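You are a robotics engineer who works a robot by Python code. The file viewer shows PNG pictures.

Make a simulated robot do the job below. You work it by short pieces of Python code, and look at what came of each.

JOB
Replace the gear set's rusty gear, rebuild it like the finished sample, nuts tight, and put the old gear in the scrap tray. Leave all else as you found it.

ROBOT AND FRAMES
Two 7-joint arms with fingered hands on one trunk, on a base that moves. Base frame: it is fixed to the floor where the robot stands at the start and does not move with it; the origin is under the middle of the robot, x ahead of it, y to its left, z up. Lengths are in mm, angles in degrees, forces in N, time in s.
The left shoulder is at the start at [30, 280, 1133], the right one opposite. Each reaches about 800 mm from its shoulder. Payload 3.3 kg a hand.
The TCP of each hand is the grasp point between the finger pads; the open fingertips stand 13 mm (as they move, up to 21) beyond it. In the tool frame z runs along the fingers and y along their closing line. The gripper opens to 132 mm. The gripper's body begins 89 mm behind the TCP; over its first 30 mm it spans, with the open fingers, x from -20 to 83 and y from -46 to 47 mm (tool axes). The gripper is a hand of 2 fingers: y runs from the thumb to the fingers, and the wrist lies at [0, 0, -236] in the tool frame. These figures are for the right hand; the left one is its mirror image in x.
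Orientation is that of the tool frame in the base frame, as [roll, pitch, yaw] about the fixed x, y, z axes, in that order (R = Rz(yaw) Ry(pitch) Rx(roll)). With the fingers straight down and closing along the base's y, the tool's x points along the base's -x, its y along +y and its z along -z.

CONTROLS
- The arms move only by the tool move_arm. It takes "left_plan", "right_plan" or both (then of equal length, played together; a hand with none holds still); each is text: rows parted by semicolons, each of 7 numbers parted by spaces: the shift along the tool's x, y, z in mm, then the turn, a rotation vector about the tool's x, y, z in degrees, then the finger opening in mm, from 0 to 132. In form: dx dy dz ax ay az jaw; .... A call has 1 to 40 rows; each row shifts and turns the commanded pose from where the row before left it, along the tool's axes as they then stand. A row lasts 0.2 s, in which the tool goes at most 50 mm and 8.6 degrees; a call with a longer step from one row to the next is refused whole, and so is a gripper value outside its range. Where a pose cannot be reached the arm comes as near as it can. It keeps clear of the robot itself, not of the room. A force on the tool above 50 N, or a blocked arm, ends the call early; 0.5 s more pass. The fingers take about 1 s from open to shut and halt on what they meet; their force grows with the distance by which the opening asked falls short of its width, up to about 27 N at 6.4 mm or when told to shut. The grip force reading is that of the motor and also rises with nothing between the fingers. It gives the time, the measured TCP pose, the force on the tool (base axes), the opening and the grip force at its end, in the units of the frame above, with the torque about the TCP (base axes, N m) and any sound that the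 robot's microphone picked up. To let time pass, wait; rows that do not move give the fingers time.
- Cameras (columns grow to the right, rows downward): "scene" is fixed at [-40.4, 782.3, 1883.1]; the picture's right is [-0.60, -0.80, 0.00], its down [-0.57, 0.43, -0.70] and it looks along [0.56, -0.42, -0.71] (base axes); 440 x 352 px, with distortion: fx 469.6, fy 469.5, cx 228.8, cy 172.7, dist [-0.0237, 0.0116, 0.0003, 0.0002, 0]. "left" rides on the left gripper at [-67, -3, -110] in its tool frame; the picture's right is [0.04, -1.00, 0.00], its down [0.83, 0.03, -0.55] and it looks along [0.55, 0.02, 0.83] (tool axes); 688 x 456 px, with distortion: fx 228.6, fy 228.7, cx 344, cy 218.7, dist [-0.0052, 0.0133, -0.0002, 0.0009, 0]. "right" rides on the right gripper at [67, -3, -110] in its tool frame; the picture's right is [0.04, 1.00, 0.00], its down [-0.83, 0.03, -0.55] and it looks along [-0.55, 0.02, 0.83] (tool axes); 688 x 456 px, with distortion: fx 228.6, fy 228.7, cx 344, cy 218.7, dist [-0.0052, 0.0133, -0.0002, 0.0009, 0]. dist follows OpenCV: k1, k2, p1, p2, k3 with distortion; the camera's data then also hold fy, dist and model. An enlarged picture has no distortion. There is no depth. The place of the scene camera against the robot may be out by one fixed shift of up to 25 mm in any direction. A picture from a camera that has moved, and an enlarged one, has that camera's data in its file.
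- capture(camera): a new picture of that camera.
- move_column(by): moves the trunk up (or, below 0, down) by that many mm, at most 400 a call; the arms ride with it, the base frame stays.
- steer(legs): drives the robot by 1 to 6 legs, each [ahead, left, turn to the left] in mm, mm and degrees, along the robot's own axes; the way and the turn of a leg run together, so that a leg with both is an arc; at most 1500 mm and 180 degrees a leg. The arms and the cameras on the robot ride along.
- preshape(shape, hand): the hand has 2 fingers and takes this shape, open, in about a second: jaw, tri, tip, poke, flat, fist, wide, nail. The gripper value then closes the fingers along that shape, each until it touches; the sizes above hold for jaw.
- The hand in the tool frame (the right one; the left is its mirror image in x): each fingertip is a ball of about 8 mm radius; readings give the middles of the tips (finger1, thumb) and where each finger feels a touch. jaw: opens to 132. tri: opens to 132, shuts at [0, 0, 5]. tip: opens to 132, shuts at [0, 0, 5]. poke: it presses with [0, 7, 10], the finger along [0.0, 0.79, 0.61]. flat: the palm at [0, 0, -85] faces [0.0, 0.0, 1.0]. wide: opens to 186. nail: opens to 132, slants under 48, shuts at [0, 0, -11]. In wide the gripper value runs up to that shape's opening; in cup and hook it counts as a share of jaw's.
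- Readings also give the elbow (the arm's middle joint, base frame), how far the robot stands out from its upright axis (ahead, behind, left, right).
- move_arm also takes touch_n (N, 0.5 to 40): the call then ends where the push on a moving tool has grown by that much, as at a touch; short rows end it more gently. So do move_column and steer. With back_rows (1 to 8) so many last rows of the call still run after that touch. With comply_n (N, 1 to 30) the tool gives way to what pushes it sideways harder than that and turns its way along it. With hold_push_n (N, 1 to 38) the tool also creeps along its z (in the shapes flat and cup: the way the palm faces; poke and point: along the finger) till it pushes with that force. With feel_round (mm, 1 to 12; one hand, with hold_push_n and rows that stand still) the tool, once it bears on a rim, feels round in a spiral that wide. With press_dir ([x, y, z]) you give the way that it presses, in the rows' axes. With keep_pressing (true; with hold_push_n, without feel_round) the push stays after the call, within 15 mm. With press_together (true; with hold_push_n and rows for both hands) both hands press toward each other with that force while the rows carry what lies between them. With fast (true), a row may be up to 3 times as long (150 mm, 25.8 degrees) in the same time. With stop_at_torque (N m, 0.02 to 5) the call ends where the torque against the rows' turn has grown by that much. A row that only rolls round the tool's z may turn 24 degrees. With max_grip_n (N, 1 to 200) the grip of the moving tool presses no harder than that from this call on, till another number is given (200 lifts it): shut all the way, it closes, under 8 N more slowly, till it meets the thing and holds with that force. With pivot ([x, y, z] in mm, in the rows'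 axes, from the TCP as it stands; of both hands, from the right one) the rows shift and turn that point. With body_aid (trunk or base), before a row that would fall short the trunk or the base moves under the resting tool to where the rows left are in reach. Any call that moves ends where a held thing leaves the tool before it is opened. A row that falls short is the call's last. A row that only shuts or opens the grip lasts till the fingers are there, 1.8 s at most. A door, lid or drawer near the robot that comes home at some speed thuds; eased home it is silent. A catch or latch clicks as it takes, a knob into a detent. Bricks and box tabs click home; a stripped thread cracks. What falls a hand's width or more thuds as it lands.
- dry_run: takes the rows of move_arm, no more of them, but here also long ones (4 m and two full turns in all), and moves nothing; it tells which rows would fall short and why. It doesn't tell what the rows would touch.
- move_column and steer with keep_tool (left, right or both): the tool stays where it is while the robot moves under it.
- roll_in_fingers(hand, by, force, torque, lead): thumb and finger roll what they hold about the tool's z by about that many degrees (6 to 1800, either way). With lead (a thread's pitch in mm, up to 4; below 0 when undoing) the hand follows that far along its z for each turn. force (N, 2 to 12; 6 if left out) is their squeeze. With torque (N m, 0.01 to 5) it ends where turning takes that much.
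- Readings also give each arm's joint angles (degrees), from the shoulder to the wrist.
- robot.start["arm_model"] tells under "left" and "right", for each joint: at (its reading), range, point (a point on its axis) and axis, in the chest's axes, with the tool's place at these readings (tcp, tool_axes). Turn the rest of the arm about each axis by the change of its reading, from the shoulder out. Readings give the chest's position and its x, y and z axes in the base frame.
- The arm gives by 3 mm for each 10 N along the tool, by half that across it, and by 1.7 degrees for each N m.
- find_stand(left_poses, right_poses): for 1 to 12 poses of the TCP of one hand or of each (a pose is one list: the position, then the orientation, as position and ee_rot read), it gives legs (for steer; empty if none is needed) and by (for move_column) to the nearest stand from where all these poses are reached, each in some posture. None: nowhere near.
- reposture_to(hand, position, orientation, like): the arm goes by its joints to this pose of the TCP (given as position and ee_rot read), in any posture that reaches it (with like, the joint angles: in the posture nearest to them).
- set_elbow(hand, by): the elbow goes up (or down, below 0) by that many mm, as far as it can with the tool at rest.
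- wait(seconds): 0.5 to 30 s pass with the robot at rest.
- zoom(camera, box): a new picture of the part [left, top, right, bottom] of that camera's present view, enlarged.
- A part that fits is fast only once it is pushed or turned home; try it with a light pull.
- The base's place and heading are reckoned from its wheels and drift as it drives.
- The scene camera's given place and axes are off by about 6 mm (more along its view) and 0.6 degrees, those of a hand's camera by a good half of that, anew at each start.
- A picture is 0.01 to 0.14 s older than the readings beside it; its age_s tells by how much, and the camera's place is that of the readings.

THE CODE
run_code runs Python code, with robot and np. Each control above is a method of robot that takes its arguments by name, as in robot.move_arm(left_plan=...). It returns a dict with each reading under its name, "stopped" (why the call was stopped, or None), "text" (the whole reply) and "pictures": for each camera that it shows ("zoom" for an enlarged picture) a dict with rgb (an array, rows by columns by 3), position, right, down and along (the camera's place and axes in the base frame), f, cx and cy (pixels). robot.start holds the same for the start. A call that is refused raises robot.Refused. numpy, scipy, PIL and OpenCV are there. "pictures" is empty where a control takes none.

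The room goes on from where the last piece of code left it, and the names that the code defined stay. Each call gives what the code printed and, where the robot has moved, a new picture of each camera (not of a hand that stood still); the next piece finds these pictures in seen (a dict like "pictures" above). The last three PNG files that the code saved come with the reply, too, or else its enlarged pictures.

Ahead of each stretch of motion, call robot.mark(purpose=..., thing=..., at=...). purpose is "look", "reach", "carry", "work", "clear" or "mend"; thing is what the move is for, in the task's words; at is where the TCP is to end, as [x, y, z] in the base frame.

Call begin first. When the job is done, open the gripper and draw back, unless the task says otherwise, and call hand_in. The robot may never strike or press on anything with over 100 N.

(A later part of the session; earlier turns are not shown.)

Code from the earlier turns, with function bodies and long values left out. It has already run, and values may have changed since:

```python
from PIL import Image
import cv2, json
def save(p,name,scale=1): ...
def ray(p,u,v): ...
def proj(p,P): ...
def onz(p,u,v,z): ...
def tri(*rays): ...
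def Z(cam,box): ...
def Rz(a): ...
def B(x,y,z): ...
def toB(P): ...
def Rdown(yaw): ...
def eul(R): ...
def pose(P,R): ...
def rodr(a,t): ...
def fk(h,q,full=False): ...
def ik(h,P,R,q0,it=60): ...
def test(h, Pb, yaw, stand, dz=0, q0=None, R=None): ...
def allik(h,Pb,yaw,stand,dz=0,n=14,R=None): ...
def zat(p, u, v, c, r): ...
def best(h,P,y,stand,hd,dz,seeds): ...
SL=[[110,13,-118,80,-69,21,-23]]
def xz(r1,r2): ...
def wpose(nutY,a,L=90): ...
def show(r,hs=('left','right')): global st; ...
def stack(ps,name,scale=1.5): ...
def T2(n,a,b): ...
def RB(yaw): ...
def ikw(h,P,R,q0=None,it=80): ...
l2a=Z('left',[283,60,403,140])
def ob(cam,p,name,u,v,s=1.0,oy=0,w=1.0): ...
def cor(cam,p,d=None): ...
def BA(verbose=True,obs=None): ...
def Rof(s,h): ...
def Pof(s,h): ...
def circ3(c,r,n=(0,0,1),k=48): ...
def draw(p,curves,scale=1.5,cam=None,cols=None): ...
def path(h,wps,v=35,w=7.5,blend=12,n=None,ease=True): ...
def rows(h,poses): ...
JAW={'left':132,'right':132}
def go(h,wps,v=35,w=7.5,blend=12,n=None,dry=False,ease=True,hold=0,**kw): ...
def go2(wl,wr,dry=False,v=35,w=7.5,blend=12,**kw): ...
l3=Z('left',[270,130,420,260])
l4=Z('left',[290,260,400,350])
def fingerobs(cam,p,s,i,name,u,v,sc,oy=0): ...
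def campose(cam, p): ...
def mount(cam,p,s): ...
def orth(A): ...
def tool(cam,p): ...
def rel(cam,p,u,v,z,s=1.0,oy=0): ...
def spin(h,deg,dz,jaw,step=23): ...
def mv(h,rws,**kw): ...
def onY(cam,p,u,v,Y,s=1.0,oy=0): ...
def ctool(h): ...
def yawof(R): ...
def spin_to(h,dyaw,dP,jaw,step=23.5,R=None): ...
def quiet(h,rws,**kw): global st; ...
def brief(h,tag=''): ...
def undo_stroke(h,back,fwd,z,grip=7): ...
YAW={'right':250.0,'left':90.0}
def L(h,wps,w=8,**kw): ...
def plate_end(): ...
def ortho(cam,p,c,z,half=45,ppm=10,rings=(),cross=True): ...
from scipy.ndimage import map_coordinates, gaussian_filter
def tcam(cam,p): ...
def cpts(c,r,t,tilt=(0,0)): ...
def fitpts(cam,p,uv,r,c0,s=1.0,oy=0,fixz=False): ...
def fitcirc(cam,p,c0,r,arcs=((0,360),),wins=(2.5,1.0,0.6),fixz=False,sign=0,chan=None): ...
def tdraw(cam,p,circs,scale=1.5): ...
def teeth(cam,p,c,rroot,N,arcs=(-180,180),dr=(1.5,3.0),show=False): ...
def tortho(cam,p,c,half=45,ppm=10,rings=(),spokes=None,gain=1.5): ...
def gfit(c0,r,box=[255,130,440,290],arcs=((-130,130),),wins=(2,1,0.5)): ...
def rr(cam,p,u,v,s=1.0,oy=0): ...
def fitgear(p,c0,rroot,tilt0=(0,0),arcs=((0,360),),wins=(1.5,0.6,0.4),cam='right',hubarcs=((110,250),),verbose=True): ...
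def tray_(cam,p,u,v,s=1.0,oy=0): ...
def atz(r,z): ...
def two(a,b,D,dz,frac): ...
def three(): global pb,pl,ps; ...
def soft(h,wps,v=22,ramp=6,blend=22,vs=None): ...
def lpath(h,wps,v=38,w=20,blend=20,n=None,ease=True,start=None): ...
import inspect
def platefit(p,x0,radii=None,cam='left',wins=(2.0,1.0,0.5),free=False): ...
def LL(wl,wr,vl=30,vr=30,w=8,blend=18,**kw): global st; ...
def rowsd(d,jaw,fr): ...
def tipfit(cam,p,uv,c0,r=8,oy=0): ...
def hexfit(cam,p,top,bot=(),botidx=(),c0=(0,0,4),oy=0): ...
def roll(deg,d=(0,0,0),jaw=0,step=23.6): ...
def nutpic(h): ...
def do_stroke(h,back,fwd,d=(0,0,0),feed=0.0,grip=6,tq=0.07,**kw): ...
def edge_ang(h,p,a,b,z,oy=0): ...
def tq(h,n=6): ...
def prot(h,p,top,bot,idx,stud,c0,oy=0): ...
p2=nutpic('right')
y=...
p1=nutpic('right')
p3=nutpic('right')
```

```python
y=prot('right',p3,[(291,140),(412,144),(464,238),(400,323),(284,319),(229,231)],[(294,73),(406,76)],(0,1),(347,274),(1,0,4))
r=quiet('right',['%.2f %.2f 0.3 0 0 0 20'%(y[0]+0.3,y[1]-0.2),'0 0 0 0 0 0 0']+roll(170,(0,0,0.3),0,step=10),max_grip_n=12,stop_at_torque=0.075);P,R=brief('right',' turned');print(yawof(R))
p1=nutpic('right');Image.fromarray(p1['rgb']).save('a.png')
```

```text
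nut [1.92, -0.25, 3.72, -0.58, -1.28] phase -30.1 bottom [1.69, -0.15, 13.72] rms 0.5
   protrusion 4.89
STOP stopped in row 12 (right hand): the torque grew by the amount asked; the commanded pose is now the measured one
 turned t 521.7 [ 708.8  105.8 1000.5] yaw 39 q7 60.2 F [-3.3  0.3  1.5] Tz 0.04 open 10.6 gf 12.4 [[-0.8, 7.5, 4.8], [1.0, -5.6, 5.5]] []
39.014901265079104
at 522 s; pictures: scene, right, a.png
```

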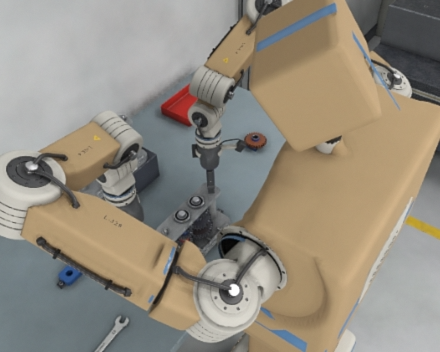

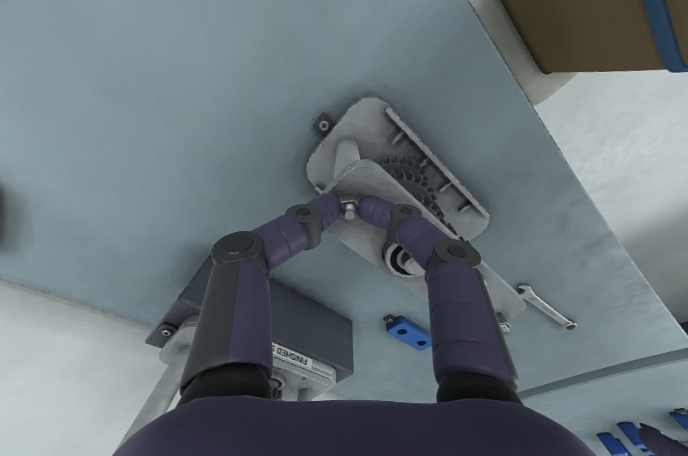

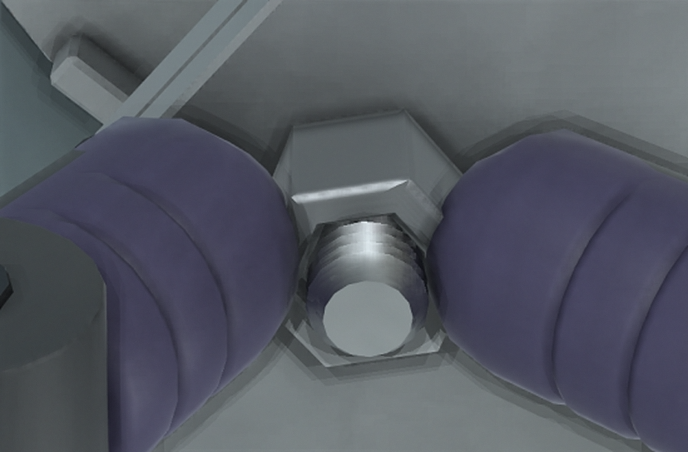

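```python
print(edge_ang('right',p1,(294,126),(403,111),13))
r=quiet('right',['-0.3 0.4 0 0 0 0 0']+['0 0 0 0 0 7 0']*4,max_grip_n=16);P,R=brief('right');print(yawof(R))
p2=nutpic('right');Image.fromarray(p2['rgb']).save('a.png')
```

```text
79.18634206701495
 t 523.1 [ 706.1  106.1 1003.4] yaw 12 q7 86.5 F [-11.7  -0.6   3. ] Tz 0.08 open 9.9 gf 16.1 [[-3.3, 8.4, 6.3], [-1.7, -5.4, 5.5]] []
11.707706364470011
at 523 s; pictures: scene, right, a.png
```

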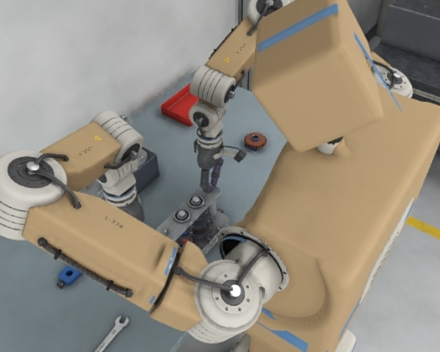

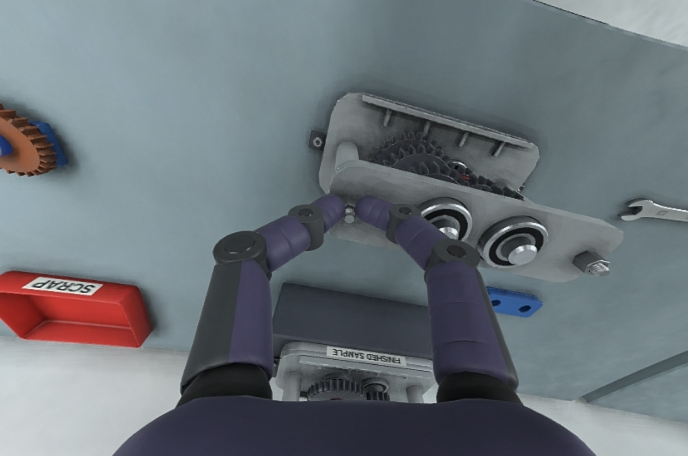

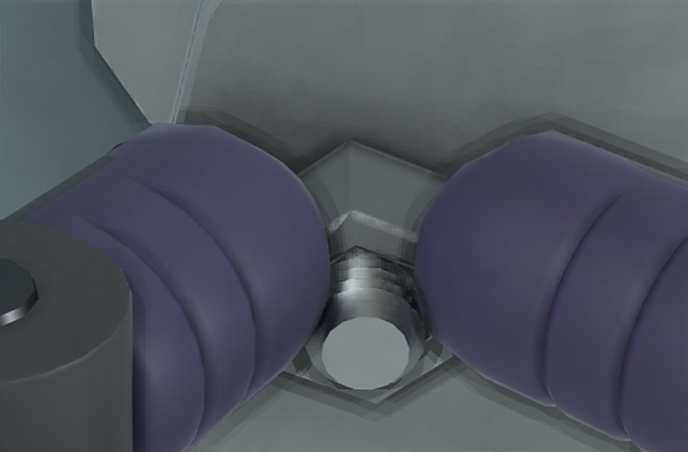

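```python
r=quiet('right',['0 0 0 0 0 0 22']);P,R=ctool('right')
d=R.T@(B(709.3,107.6,1002.0)-P);print(d)
r=quiet('right',roll(-40,d,22,step=14));P,R=brief('right');print(yawof(R))
p3=nutpic('right');Image.fromarray(p3['rgb']).save('a.png')
```

```text
[-2.9  1.4  0.5]
 t 525.9 [ 712.4  108.4 1002.6] yaw 51 q7 48.1 F [ 1.  -0.3 -0.3] Tz 0.0 open 20.8 gf 0.0 [[-2.6, 18.2, 14.6], None] []
51.20413173769642
at 526 s; pictures: scene, right, a.png
```

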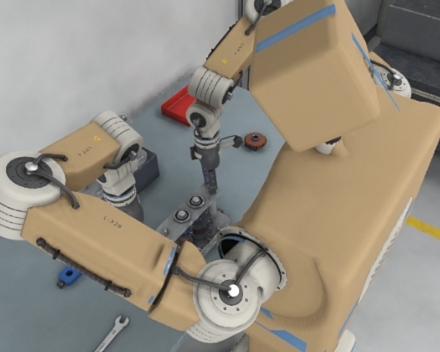

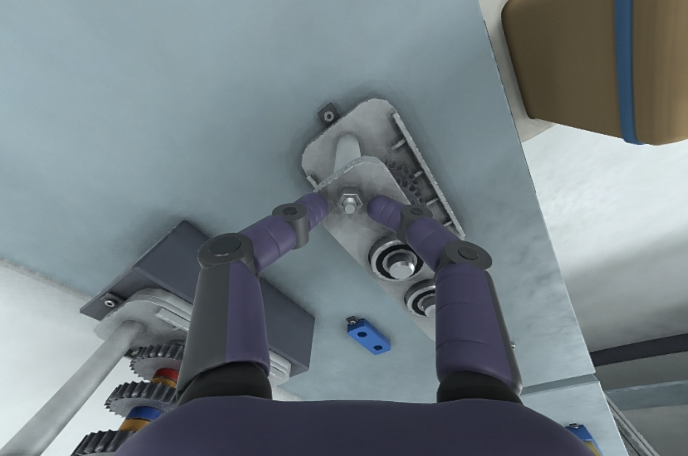

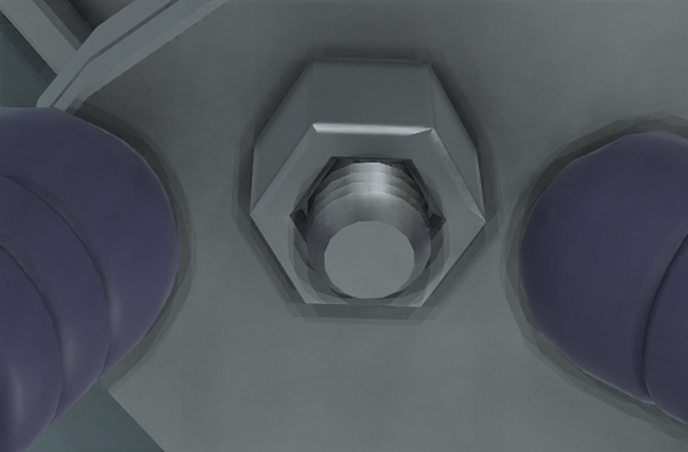

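```python
y=prot('right',p3,[(313,124),(433,128),(486,221),(422,307),(306,303),(250,215)],[(315,59),(428,62)],(0,1),(369,260),(2,1,4))
r=quiet('right',['%.2f %.2f -0.5 0 0 0 21'%((y[0]+0.2)/2,(y[1]-0.2)/2),'%.2f %.2f 0.5 0 0 0 21'%((y[0]+0.2)/2,(y[1]-0.2)/2)]);brief('right')
p4=nutpic('right');Image.fromarray(p4['rgb']).save('a.png')
```

```text
nut [2.6, 1.11, 4.67, -1.14, -1.58] phase -30.6 bottom [2.32, 1.31, 14.66] rms 0.5
   protrusion 5.21
 t 526.8 [ 708.9  108.1 1001.8] yaw 51 q7 48.6 F [ 0.3 -0.8  0.8] Tz 0.01 open 20.4 gf 0.1 [[-2.0, 17.2, 14.2], None] []
at 527 s; pictures: scene, a.png
```

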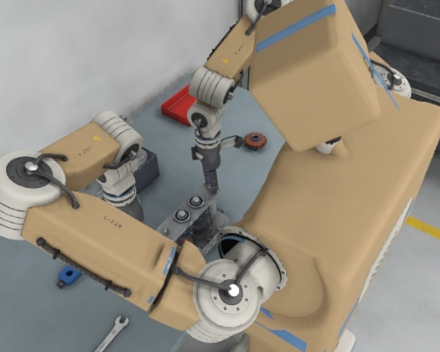

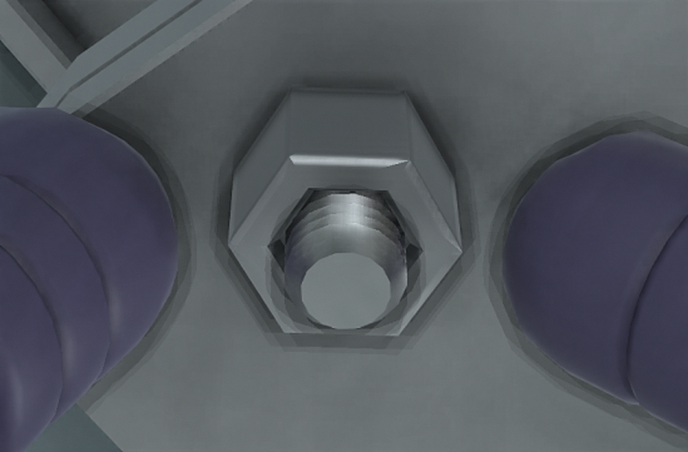

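```python
r=quiet('right',['0.3 -0.2 0 0 0 0 20','0 0 0 0 0 0 0']+['0 0 0.1 0 0 4 0']*3,max_grip_n=18);P,R=brief('right');print(yawof(R),r['right_wrist_torque'])
p4=nutpic('right')
r=quiet('right',['0 0 0 0 0 4 0']*2);P,R=brief('right');print(yawof(R),r['right_wrist_torque'])
p5=nutpic('right');stack([p4,p5],'a.png',1.0)
```

```text
t 528.2 [ 709.6  106.2 1001.4] yaw 39 q7 59.9 F [-1.9 -0.3  0.8] Tz 0.12 open 9.3 gf 17.5 [[-1.2, 9.2, 5.6], [1.2, -5.8, 5.3]] []
39.27036279445235 [-0.02, 0.02, 0.12]
 t 528.8 [ 709.4  105.4 1001.3] yaw 32 q7 67.2 F [0.9 0.2 0.8] Tz 0.16 open 9.3 gf 18.2 [[-0.8, 8.0, 4.2], [1.1, -7.4, 5.3]] []
31.61273806102854 [0.0, -0.01, 0.16]
at 529 s; pictures: scene, right, a.png
```

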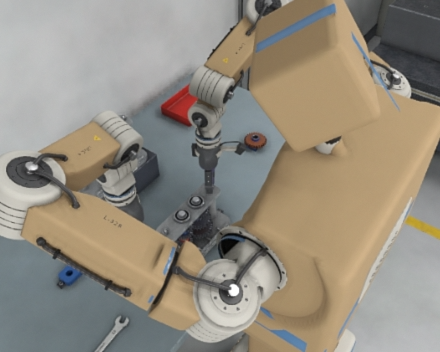

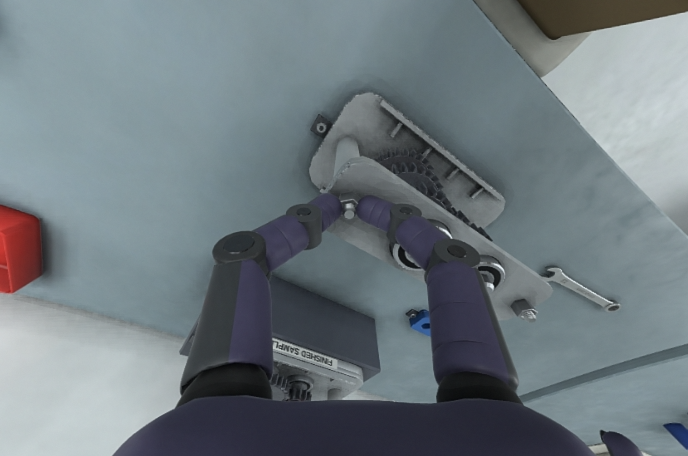

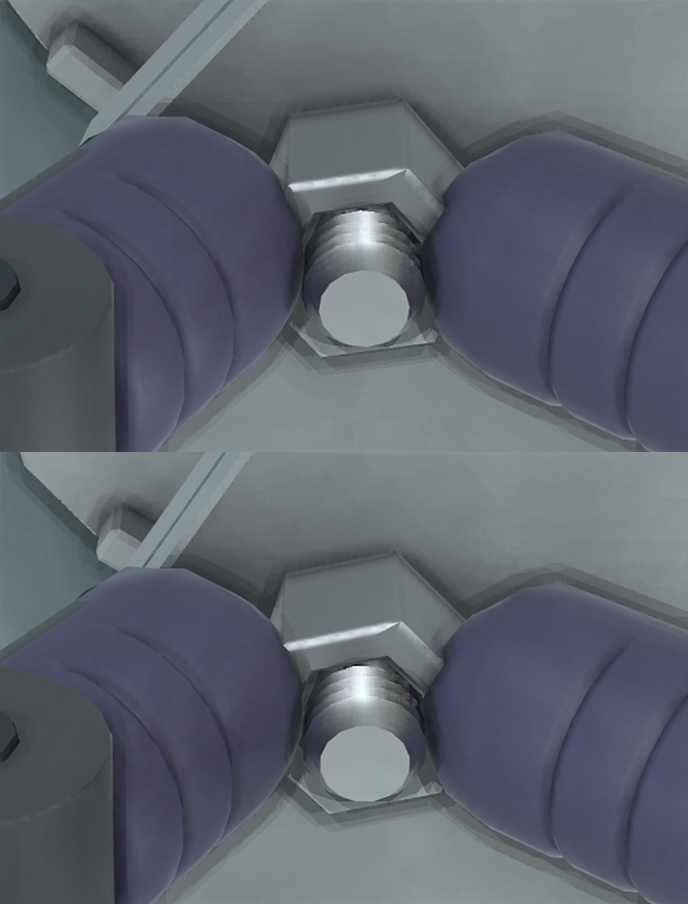

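```python
def nutedge(h,p,a,b,z=14.5,w=6):
    """angle of the nut's far bottom edge, from a rough guess a->b; gives the bench yaw of a corner pair"""
    g=gaussian_filter(p['rgb'].astype(float).mean(2),1.0);a=np.array(a,float);b=np.array(b,float);t=np.linspace(.12,.88,40);n=np.array([-(b-a)[1],(b-a)[0]]);n/=np.linalg.norm(n)
    ds=np.linspace(-w,w,61);pts=[]
    for tt in t:
        c=a+(b-a)*tt;pr_=map_coordinates(g,(c[None]+ds[:,None]*n)[:,::-1].T,order=1);pts.append(c+n*ds[np.gradient(pr_).argmax()])
    X=np.array([atz(tray_(h,p,*q_),z)[:2] for q_ in pts]);k=np.polyfit(X[:,1],X[:,0],1)[0];lag=np.degrees(np.arctan(k))
    yw=yawof(tool(h,p)[1]);return round(lag,2),round(yw,2),round((yw+lag)%60,2)
print(nutedge('right',p3,(315,59),(428,62)),nutedge('right',p4,(291,114),(401,99)),nutedge('right',p5,(288,122),(395,99)),nutedge('right',p1,(294,126),(403,111)))
stack([l2a,l3,l4],'a.png',1.0)
```

```text
(np.float64(3.28), np.float64(51.2), np.float64(54.48)) (np.float64(7.35), np.float64(39.27), np.float64(46.62)) (np.float64(10.86), np.float64(31.61), np.float64(42.47)) (np.float64(5.9), np.float64(39.01), np.float64(44.91))
at 529 s; pictures: a.png
```

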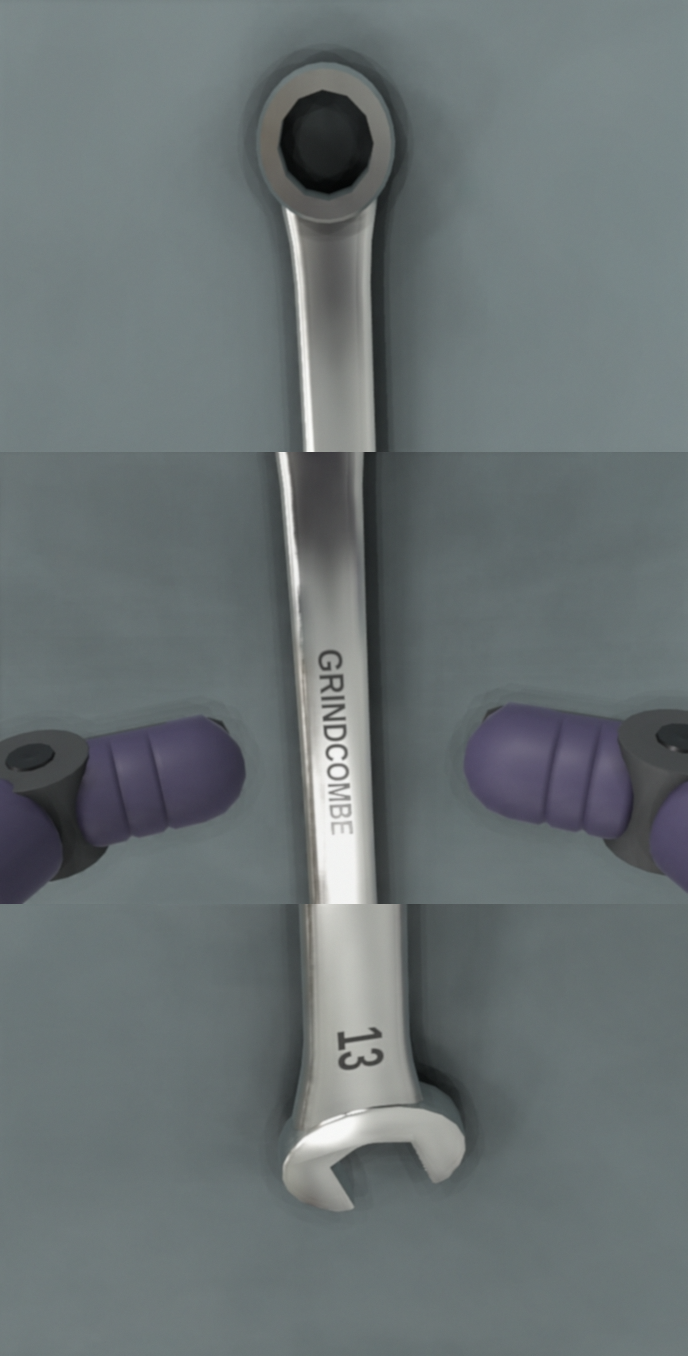

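```python
def big(h): return Z(h,[333,182,365,222] if h=='right' else [328,180,360,220])
b0=big('right')
r=quiet('right',['0 0 0.2 0 0 3 0']*2,max_grip_n=22);P,R=brief('right');print(yawof(R),r['right_wrist_torque'])
b1=big('right')
stack([b0,b1],'a.png',1.3)
```

```text
t 529.6 [ 710.3  106.3 1001.4] yaw 25 q7 73.0 F [-1.1  0.5  1. ] Tz 0.16 open 9.4 gf 21.4 [[-0.9, 7.8, 4.2], [0.4, -5.5, 4.5]] []
25.355215713365517 [0.0, 0.0, 0.16]
at 530 s; pictures: scene, right, a.png
```

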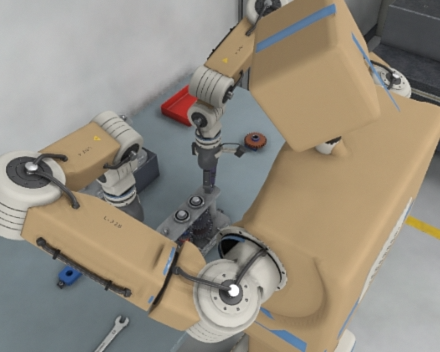

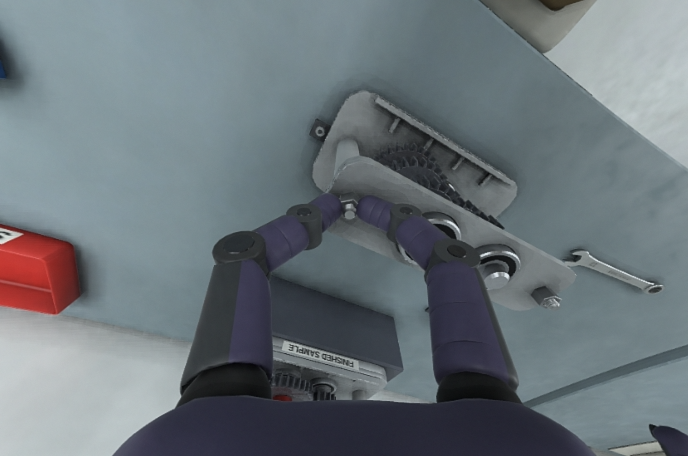

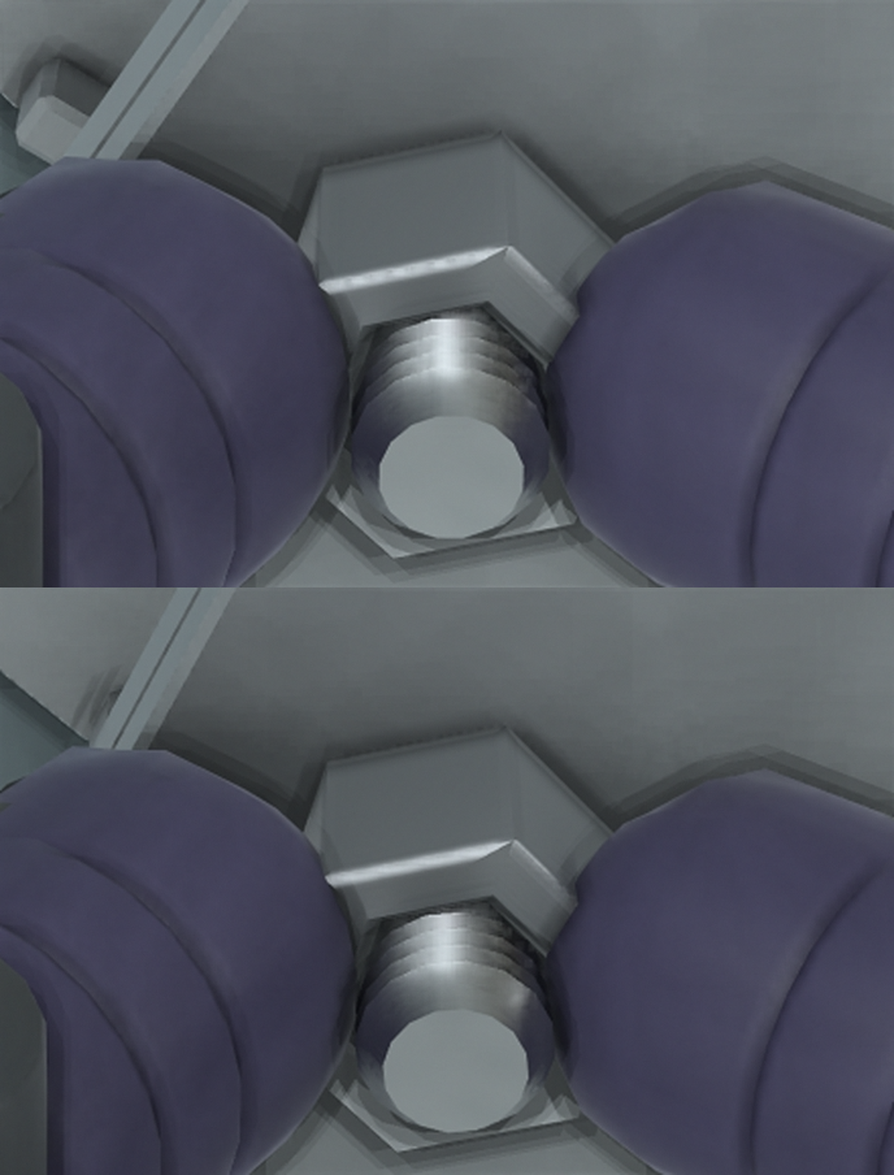

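```python
r=quiet('right',['0 0 0.2 0 0 4 0']*2,max_grip_n=24);P,R=brief('right');print(yawof(R),r['right_wrist_torque'])
b2=big('right')
stack([b1,b2],'a.png',1.3)
```

```text
t 530.3 [ 707.3  105.5 1001.4] yaw 17 q7 80.5 F [-5.  -0.4  3. ] Tz 0.12 open 9.6 gf 24.2 [[-2.5, 7.2, 5.3], [-0.5, -6.3, 5.5]] []
17.47146279472408 [-0.01, 0.0, 0.12]
at 530 s; pictures: scene, right, a.png
```

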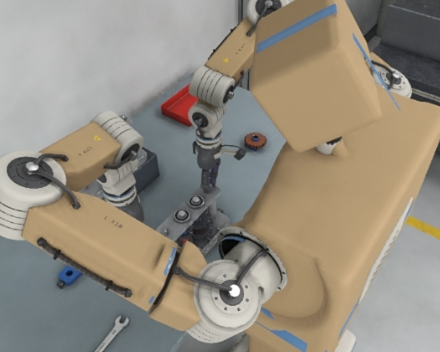

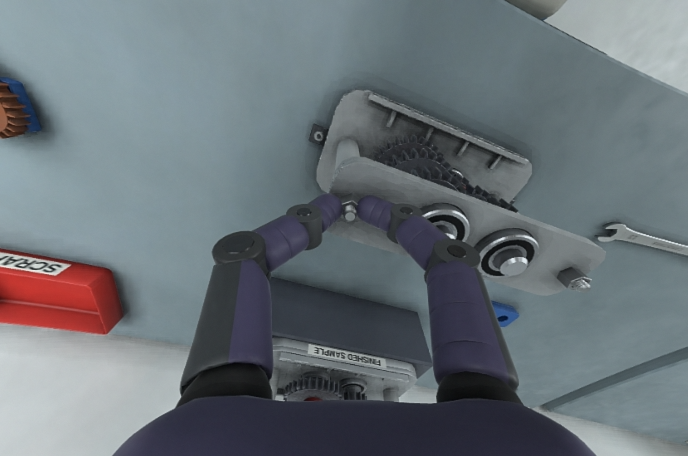

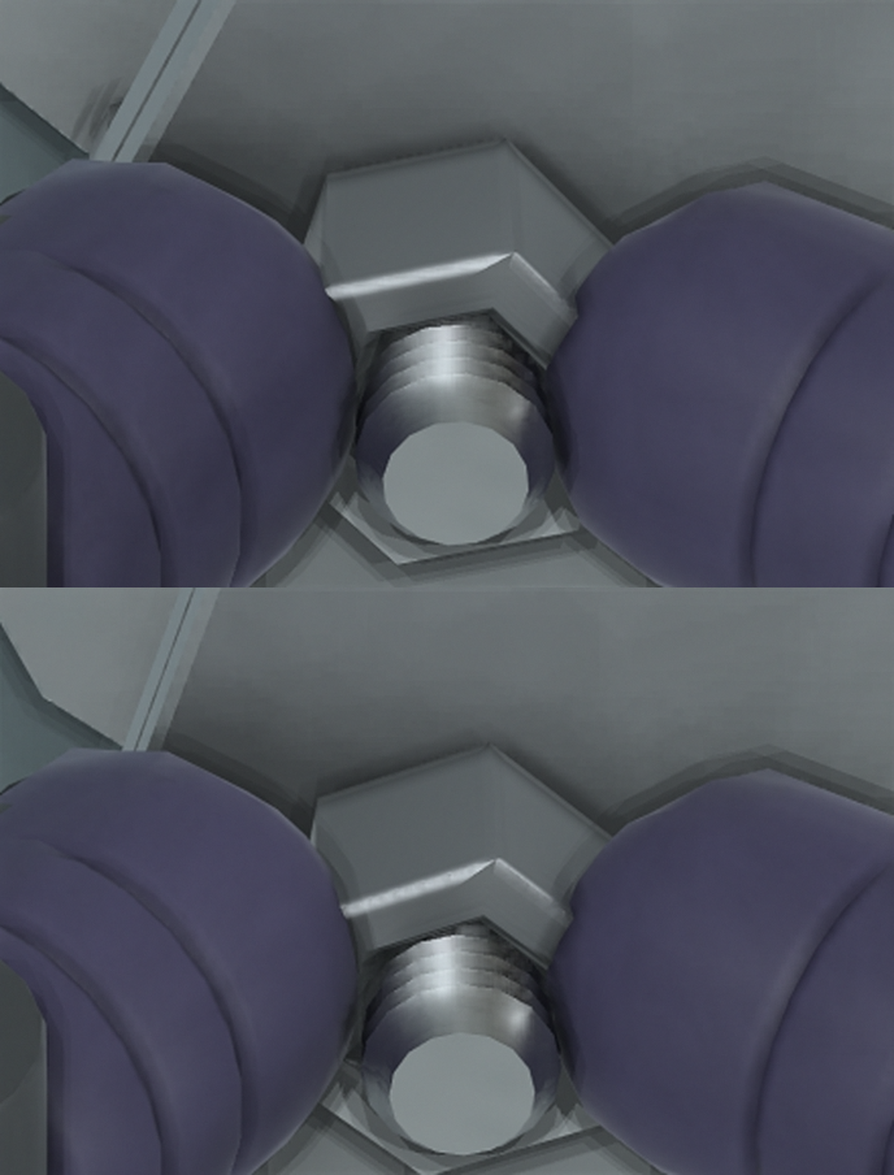

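```python
robot.mark(purpose='clear',thing='right nut',at=B(730,0,1100).tolist())
r=quiet('right',['0 0 0 0 0 0 26']);YAW['right']=17.5
r=L('right',[(709.5,107.5,1045,25,26),(730,0,1100,90,50)],v=26,blend=16)
pS=robot.capture(camera='right')['pictures']['right'];pLf=robot.capture(camera='left')['pictures']['left']
```

```text
t 535.2 [ 728.8    0.2 1098.4] yaw 90 q7 -4.9 F [0.6 0.8 0.7] Tz 0.03 open 49.5 gf 0.1 None []
at 535 s; pictures: scene, right
```

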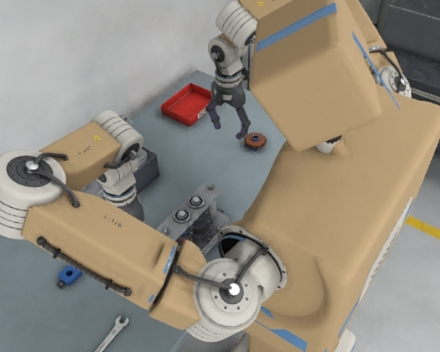

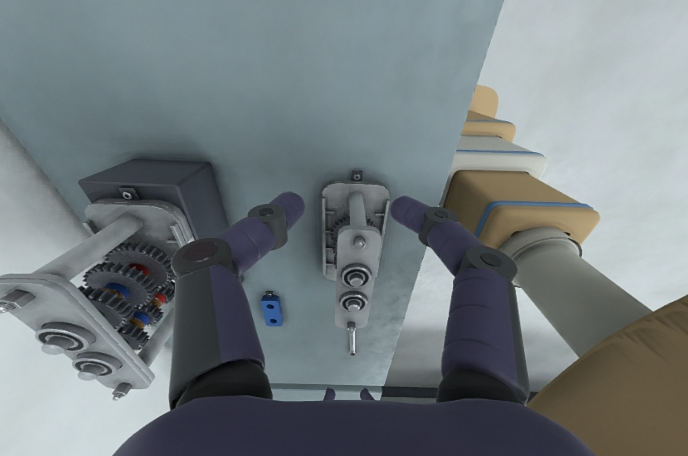

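```python
print(rel('right',pS,226,207,861)[1],rel('right',pS,213,162,925)[1],rel('right',pS,186,203,930)[1])
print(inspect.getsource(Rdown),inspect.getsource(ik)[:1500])
for sy in (214,150,100,60):
    out=[]
    for nut,phis in (((711,283),(134,105,74)),((709.5,107.5),(54,24,-6,174,144,117))):
        for ph in phis:
            P=[nut[0]+80*np.cos(np.radians(ph)),nut[1]+80*np.sin(np.radians(ph)),990]
            out.append(round(float(best('left',P,ph,(370,sy),0,175,SL)[0]),1))
    out.append(round(float(best('left',[690,545,860],90,(370,sy),0,175,SL)[0]),1))
    print(sy,out)
```

```text
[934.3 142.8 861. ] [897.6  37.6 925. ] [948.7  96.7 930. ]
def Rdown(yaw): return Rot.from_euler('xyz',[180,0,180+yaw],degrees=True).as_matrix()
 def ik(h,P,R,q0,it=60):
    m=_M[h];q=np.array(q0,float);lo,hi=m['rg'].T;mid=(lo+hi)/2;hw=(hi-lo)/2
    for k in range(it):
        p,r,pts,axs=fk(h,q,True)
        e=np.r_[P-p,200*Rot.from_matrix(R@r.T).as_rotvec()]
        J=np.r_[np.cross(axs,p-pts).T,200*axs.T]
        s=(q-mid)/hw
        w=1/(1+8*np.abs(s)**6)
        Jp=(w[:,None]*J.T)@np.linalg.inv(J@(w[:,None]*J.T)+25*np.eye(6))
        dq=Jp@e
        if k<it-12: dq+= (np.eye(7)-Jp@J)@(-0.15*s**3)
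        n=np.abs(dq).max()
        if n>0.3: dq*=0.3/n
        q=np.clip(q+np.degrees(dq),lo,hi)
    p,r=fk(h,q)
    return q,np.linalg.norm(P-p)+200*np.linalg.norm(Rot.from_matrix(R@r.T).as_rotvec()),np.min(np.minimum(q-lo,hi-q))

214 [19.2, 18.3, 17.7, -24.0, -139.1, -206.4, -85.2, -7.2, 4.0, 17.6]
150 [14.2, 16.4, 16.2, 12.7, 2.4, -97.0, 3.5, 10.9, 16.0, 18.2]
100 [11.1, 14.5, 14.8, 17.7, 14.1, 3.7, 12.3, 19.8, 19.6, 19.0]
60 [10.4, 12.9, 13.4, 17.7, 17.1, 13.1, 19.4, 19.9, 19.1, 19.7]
at 535 s; pictures: none, as the robot has not moved
```

```python
robot.mark(purpose='reach',thing='wrench',at=B(690,538,925).tolist())
st=robot.steer(legs=[[0,-150,0]]);print(st['stopped'],st['robot x, y, heading'],toB(np.array(st['robot x, y, heading'][:2]+[0])))
st=robot.preshape(shape='nail',hand='left');JAW['left']=min(132,st['left_opening']);print(st['stopped'],st['left_opening'])
YAW['left']=90;YAW['right']=90
r=L('left',[(700,420,1058,90,60),(690,538,990,90,30),(690,538,925,90,26)],v=34,blend=20)
W0=robot.capture(camera='left')['pictures']['left']
wa=Z('left',[290,10,400,110]);wb=Z('left',[300,190,390,270]);stack([wa,wb],'a.png',1.0);print(st['left_fingertips'])
```

```text
None [331.7, 171.8, 17.6] [368.1  63.5   0. ]
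None 131.0
 t 541.8 [691.9 538.4 923.2] yaw 90 q7 -59.2 F [ 0.1 -0.  -0.2] Tz -0.01 open 25.4 gf 0.1 None []
[[0.6, 21.2, -10.9], [0.0, -22.0, -10.6]]
at 542 s; pictures: scene, right, left, a.png
```

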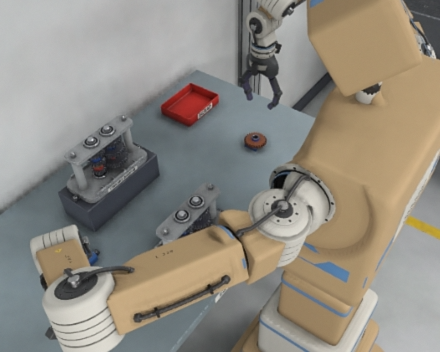

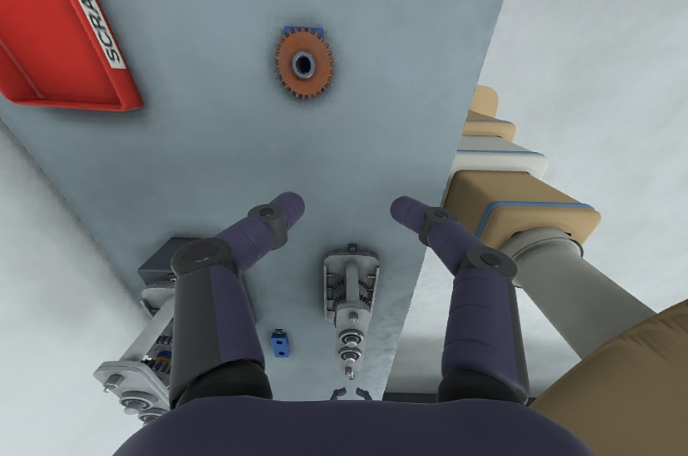

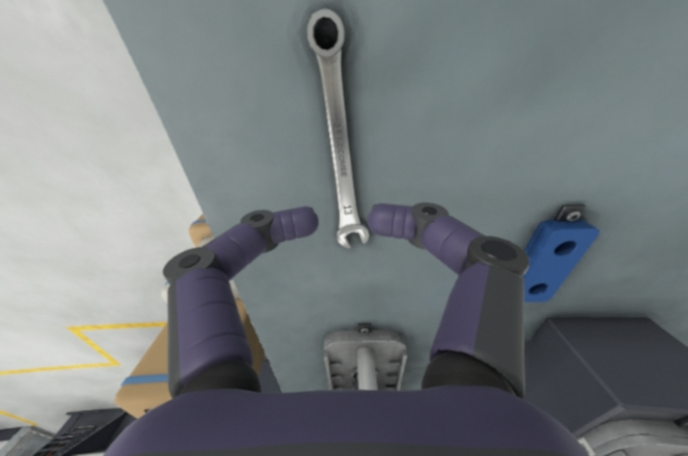

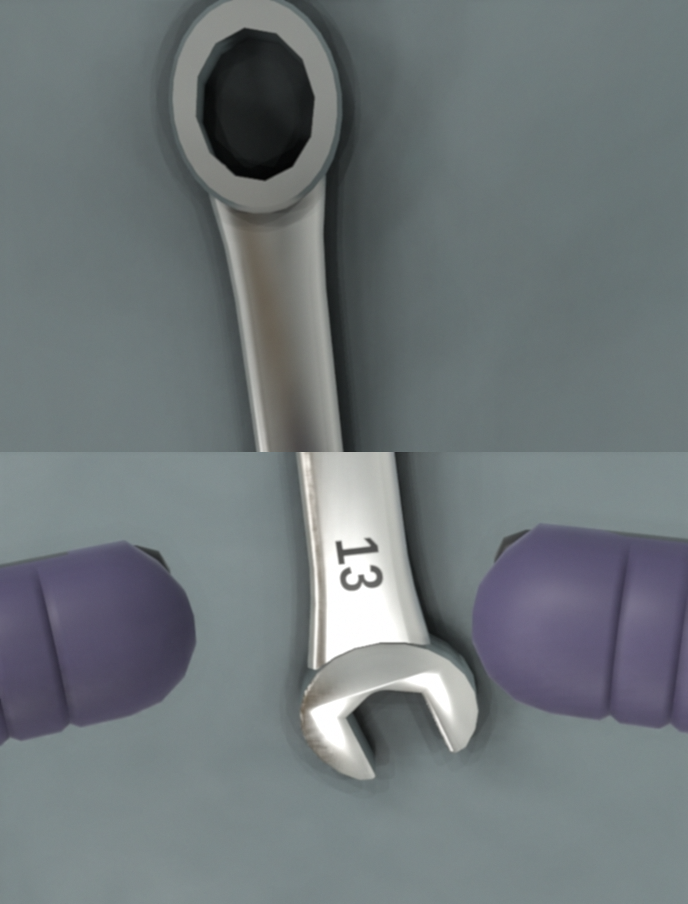

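```python
TRAY2=robot.capture(camera='right')['pictures']['right'];TRAY2z=Z('right',[0,0,170,125])
wz=Z('left',[270,0,420,260])
im=tortho('left',wz,[0,0,57],95,8,gain=1.1)
n=im.shape[0]
for k in range(-90,91,10):
    v=int((95-k)*8);cv2.line(im,(n//2-200,v),(n//2-170,v),(255,255,0),1);cv2.putText(im,str(k),(n//2-250,v+5),0,0.5,(255,255,0),1)
cv2.line(im,(n//2,0),(n//2,n),(255,0,0),1)
Image.fromarray(im[:,n//2-260:n//2+260]).save('a.png')
```

```text
at 542 s; pictures: a.png
```

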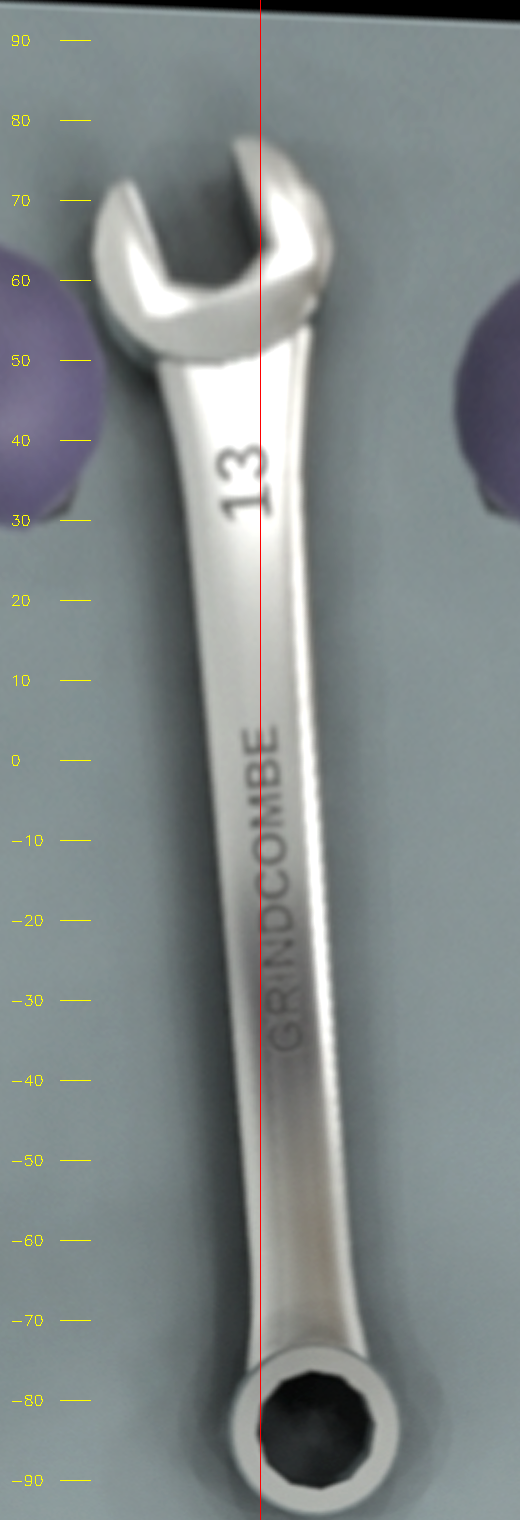

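```python
robot.mark(purpose='reach',thing='wrench',at=B(691,540,859).tolist())
r=quiet('left',['-0.5 0.1 7 0 0 -1 25','-0.8 0.2 16 0 0 -1.5 25','-0.7 0.2 16 0 0 -1.3 24','0 0 13 0 0 -0.5 24','0 0 6 0 0 0 24'])
wz=Z('left',[250,0,450,330]);brief('left')
im=tortho('left',wz,[0,0,-1],95,8,gain=1.1);n=im.shape[0]
def ruler(im):
    n=im.shape[0]
    for k in range(-90,91,10):
        v=int((95-k)*8);cv2.line(im,(n//2-200,v),(n//2-170,v),(255,255,0),1);cv2.putText(im,str(k),(n//2-250,v+5),0,0.5,(255,255,0),1)
    cv2.line(im,(n//2,0),(n//2,n),(255,0,0),1);return im[:,n//2-260:n//2+260]
Image.fromarray(ruler(im)).save('a.png')
```

```text
t 543.2 [691.5 538.8 867.1] yaw 94 q7 -57.2 F [ 0.2 -0.7  0.8] Tz -0.01 open 24.7 gf 0.1 None []
at 543 s; pictures: scene, left, a.png
```

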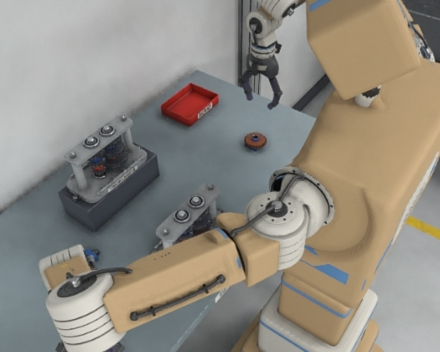

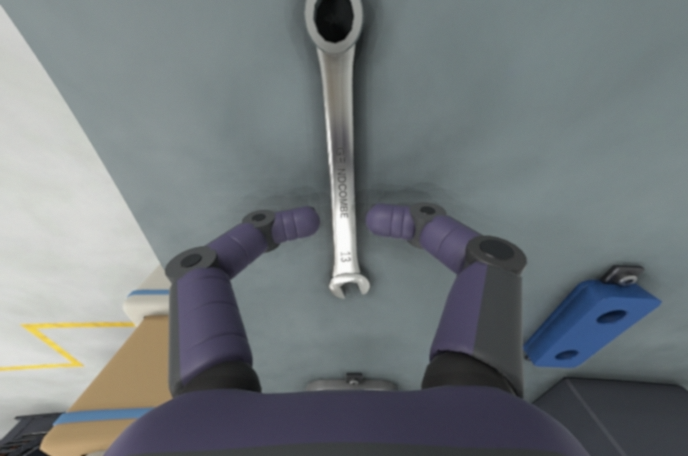

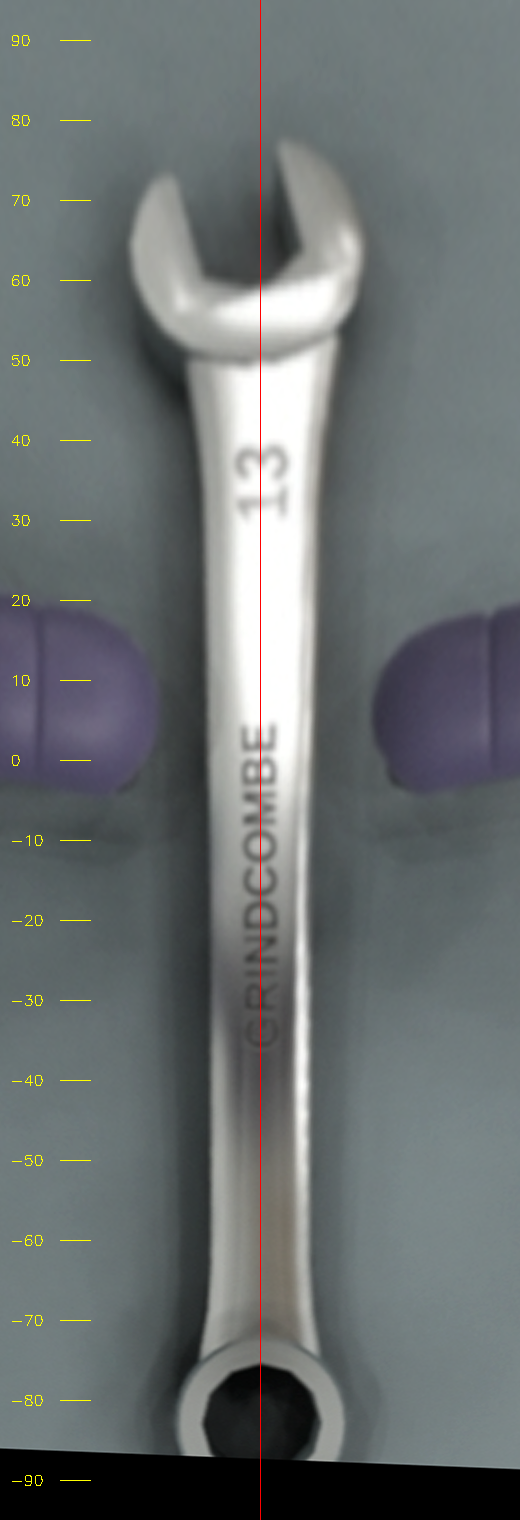

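```python
r=quiet('left',['-0.7 0 3 0 0 0 24','0 0 2 0 0 0 24']+['0 0 1 0 0 0 24']*7,touch_n=3);brief('left')
r=quiet('left',['0 0 0 0 0 0 24','0 0 0 0 0 0 0','0 0 0 0 0 0 0'],hold_push_n=3,max_grip_n=5);brief('left')
w1=Z('left',[290,170,400,260])
robot.mark(purpose='carry',thing='wrench',at=B(691,540,872).tolist())
r=quiet('left',['0 0 -2 0 0 0 0','0 0 -4 0 0 0 0','0 0 -4 0 0 0 0','0 0 -2 0 0 0 0']);brief('left')
w2=Z('left',[290,170,400,260]);stack([w1,w2],'a.png',1.0)
```

```text
STOP stopped in row 9 (left hand): the force on the tool changed by as much as was asked; the commanded pose now lies on the row's line, as far along as the tool got
 t 545.7 [689.8 540.5 857.1] yaw 94 q7 -58.1 F [ 0.3 -0.6  1. ] Tz -0.03 open 23.8 gf 0.0 [[1.3, 17.3, -2.3], None] []
 t 546.8 [689.2 540.2 857.2] yaw 94 q7 -58.1 F [-0.4  0.5  4.3] Tz 0.0 open 9.7 gf 4.6 [[0.2, 7.7, -6.2], [-0.6, -8.4, -6.9]] []
 t 548.1 [689.2 542.  869.3] yaw 94 q7 -57.6 F [ 0.7 -0.7 -1.6] Tz 0.02 open 7.3 gf 4.9 [[0.0, 4.3, -6.3], [-0.4, -9.3, -2.6]] []
at 548 s; pictures: scene, left, a.png
```

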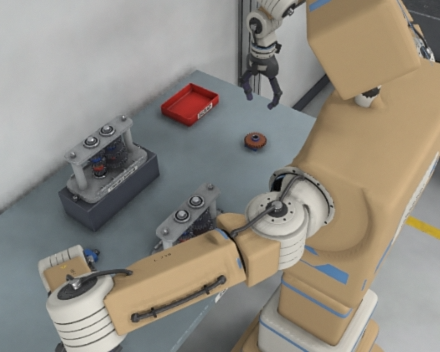

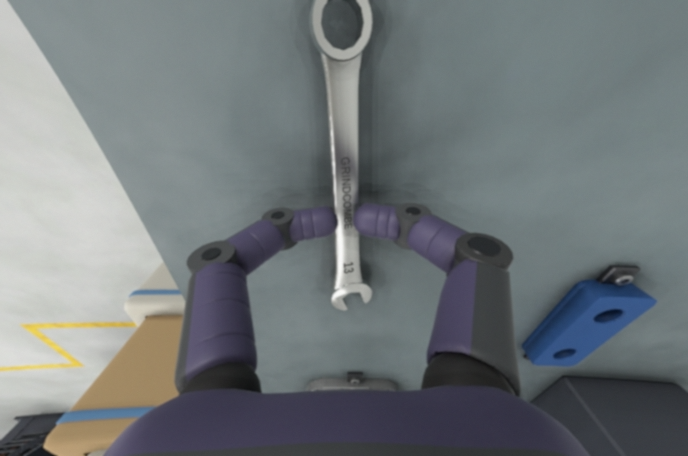

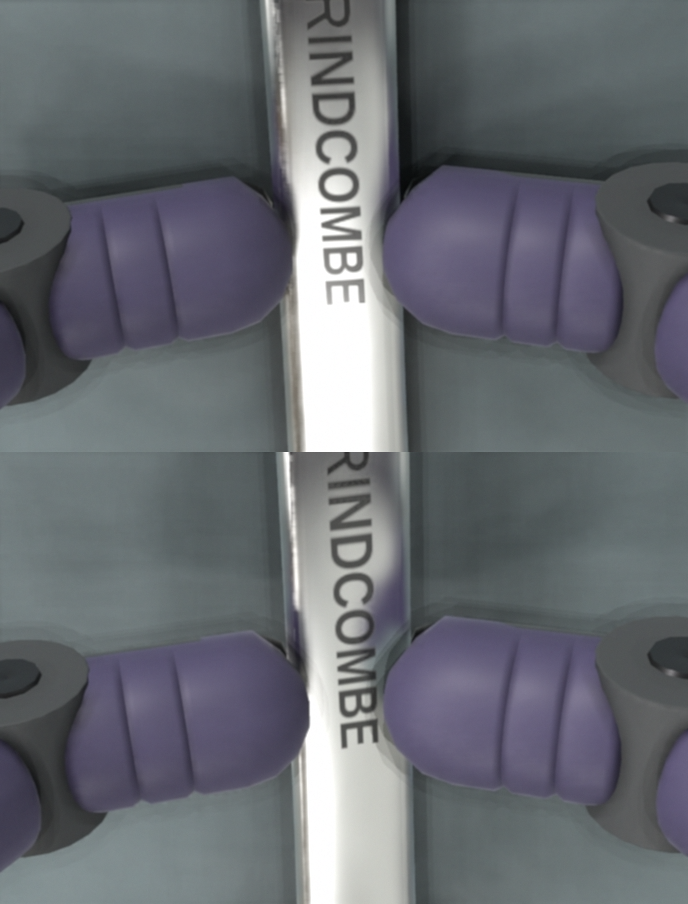

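```python
wA=Z('left',[250,0,450,330]);hA=Z('left',[322,272,382,318])
st=robot.wait(seconds=1.5);print(st['stopped']);brief('left')
wB=Z('left',[250,0,450,330]);hB=Z('left',[322,272,382,318]);w3=Z('left',[290,170,400,260]);stack([hA,hB,w3],'a.png',1.0)
```

```text
None
 t 549.6 [689.4 542.2 869.3] yaw 94 q7 -57.7 F [-0.6  0.8 -0.4] Tz 0.01 open 7.2 gf 5.1 [[0.4, 4.7, -6.2], [-0.2, -8.2, -2.5]] []
at 550 s; pictures: scene, a.png
```

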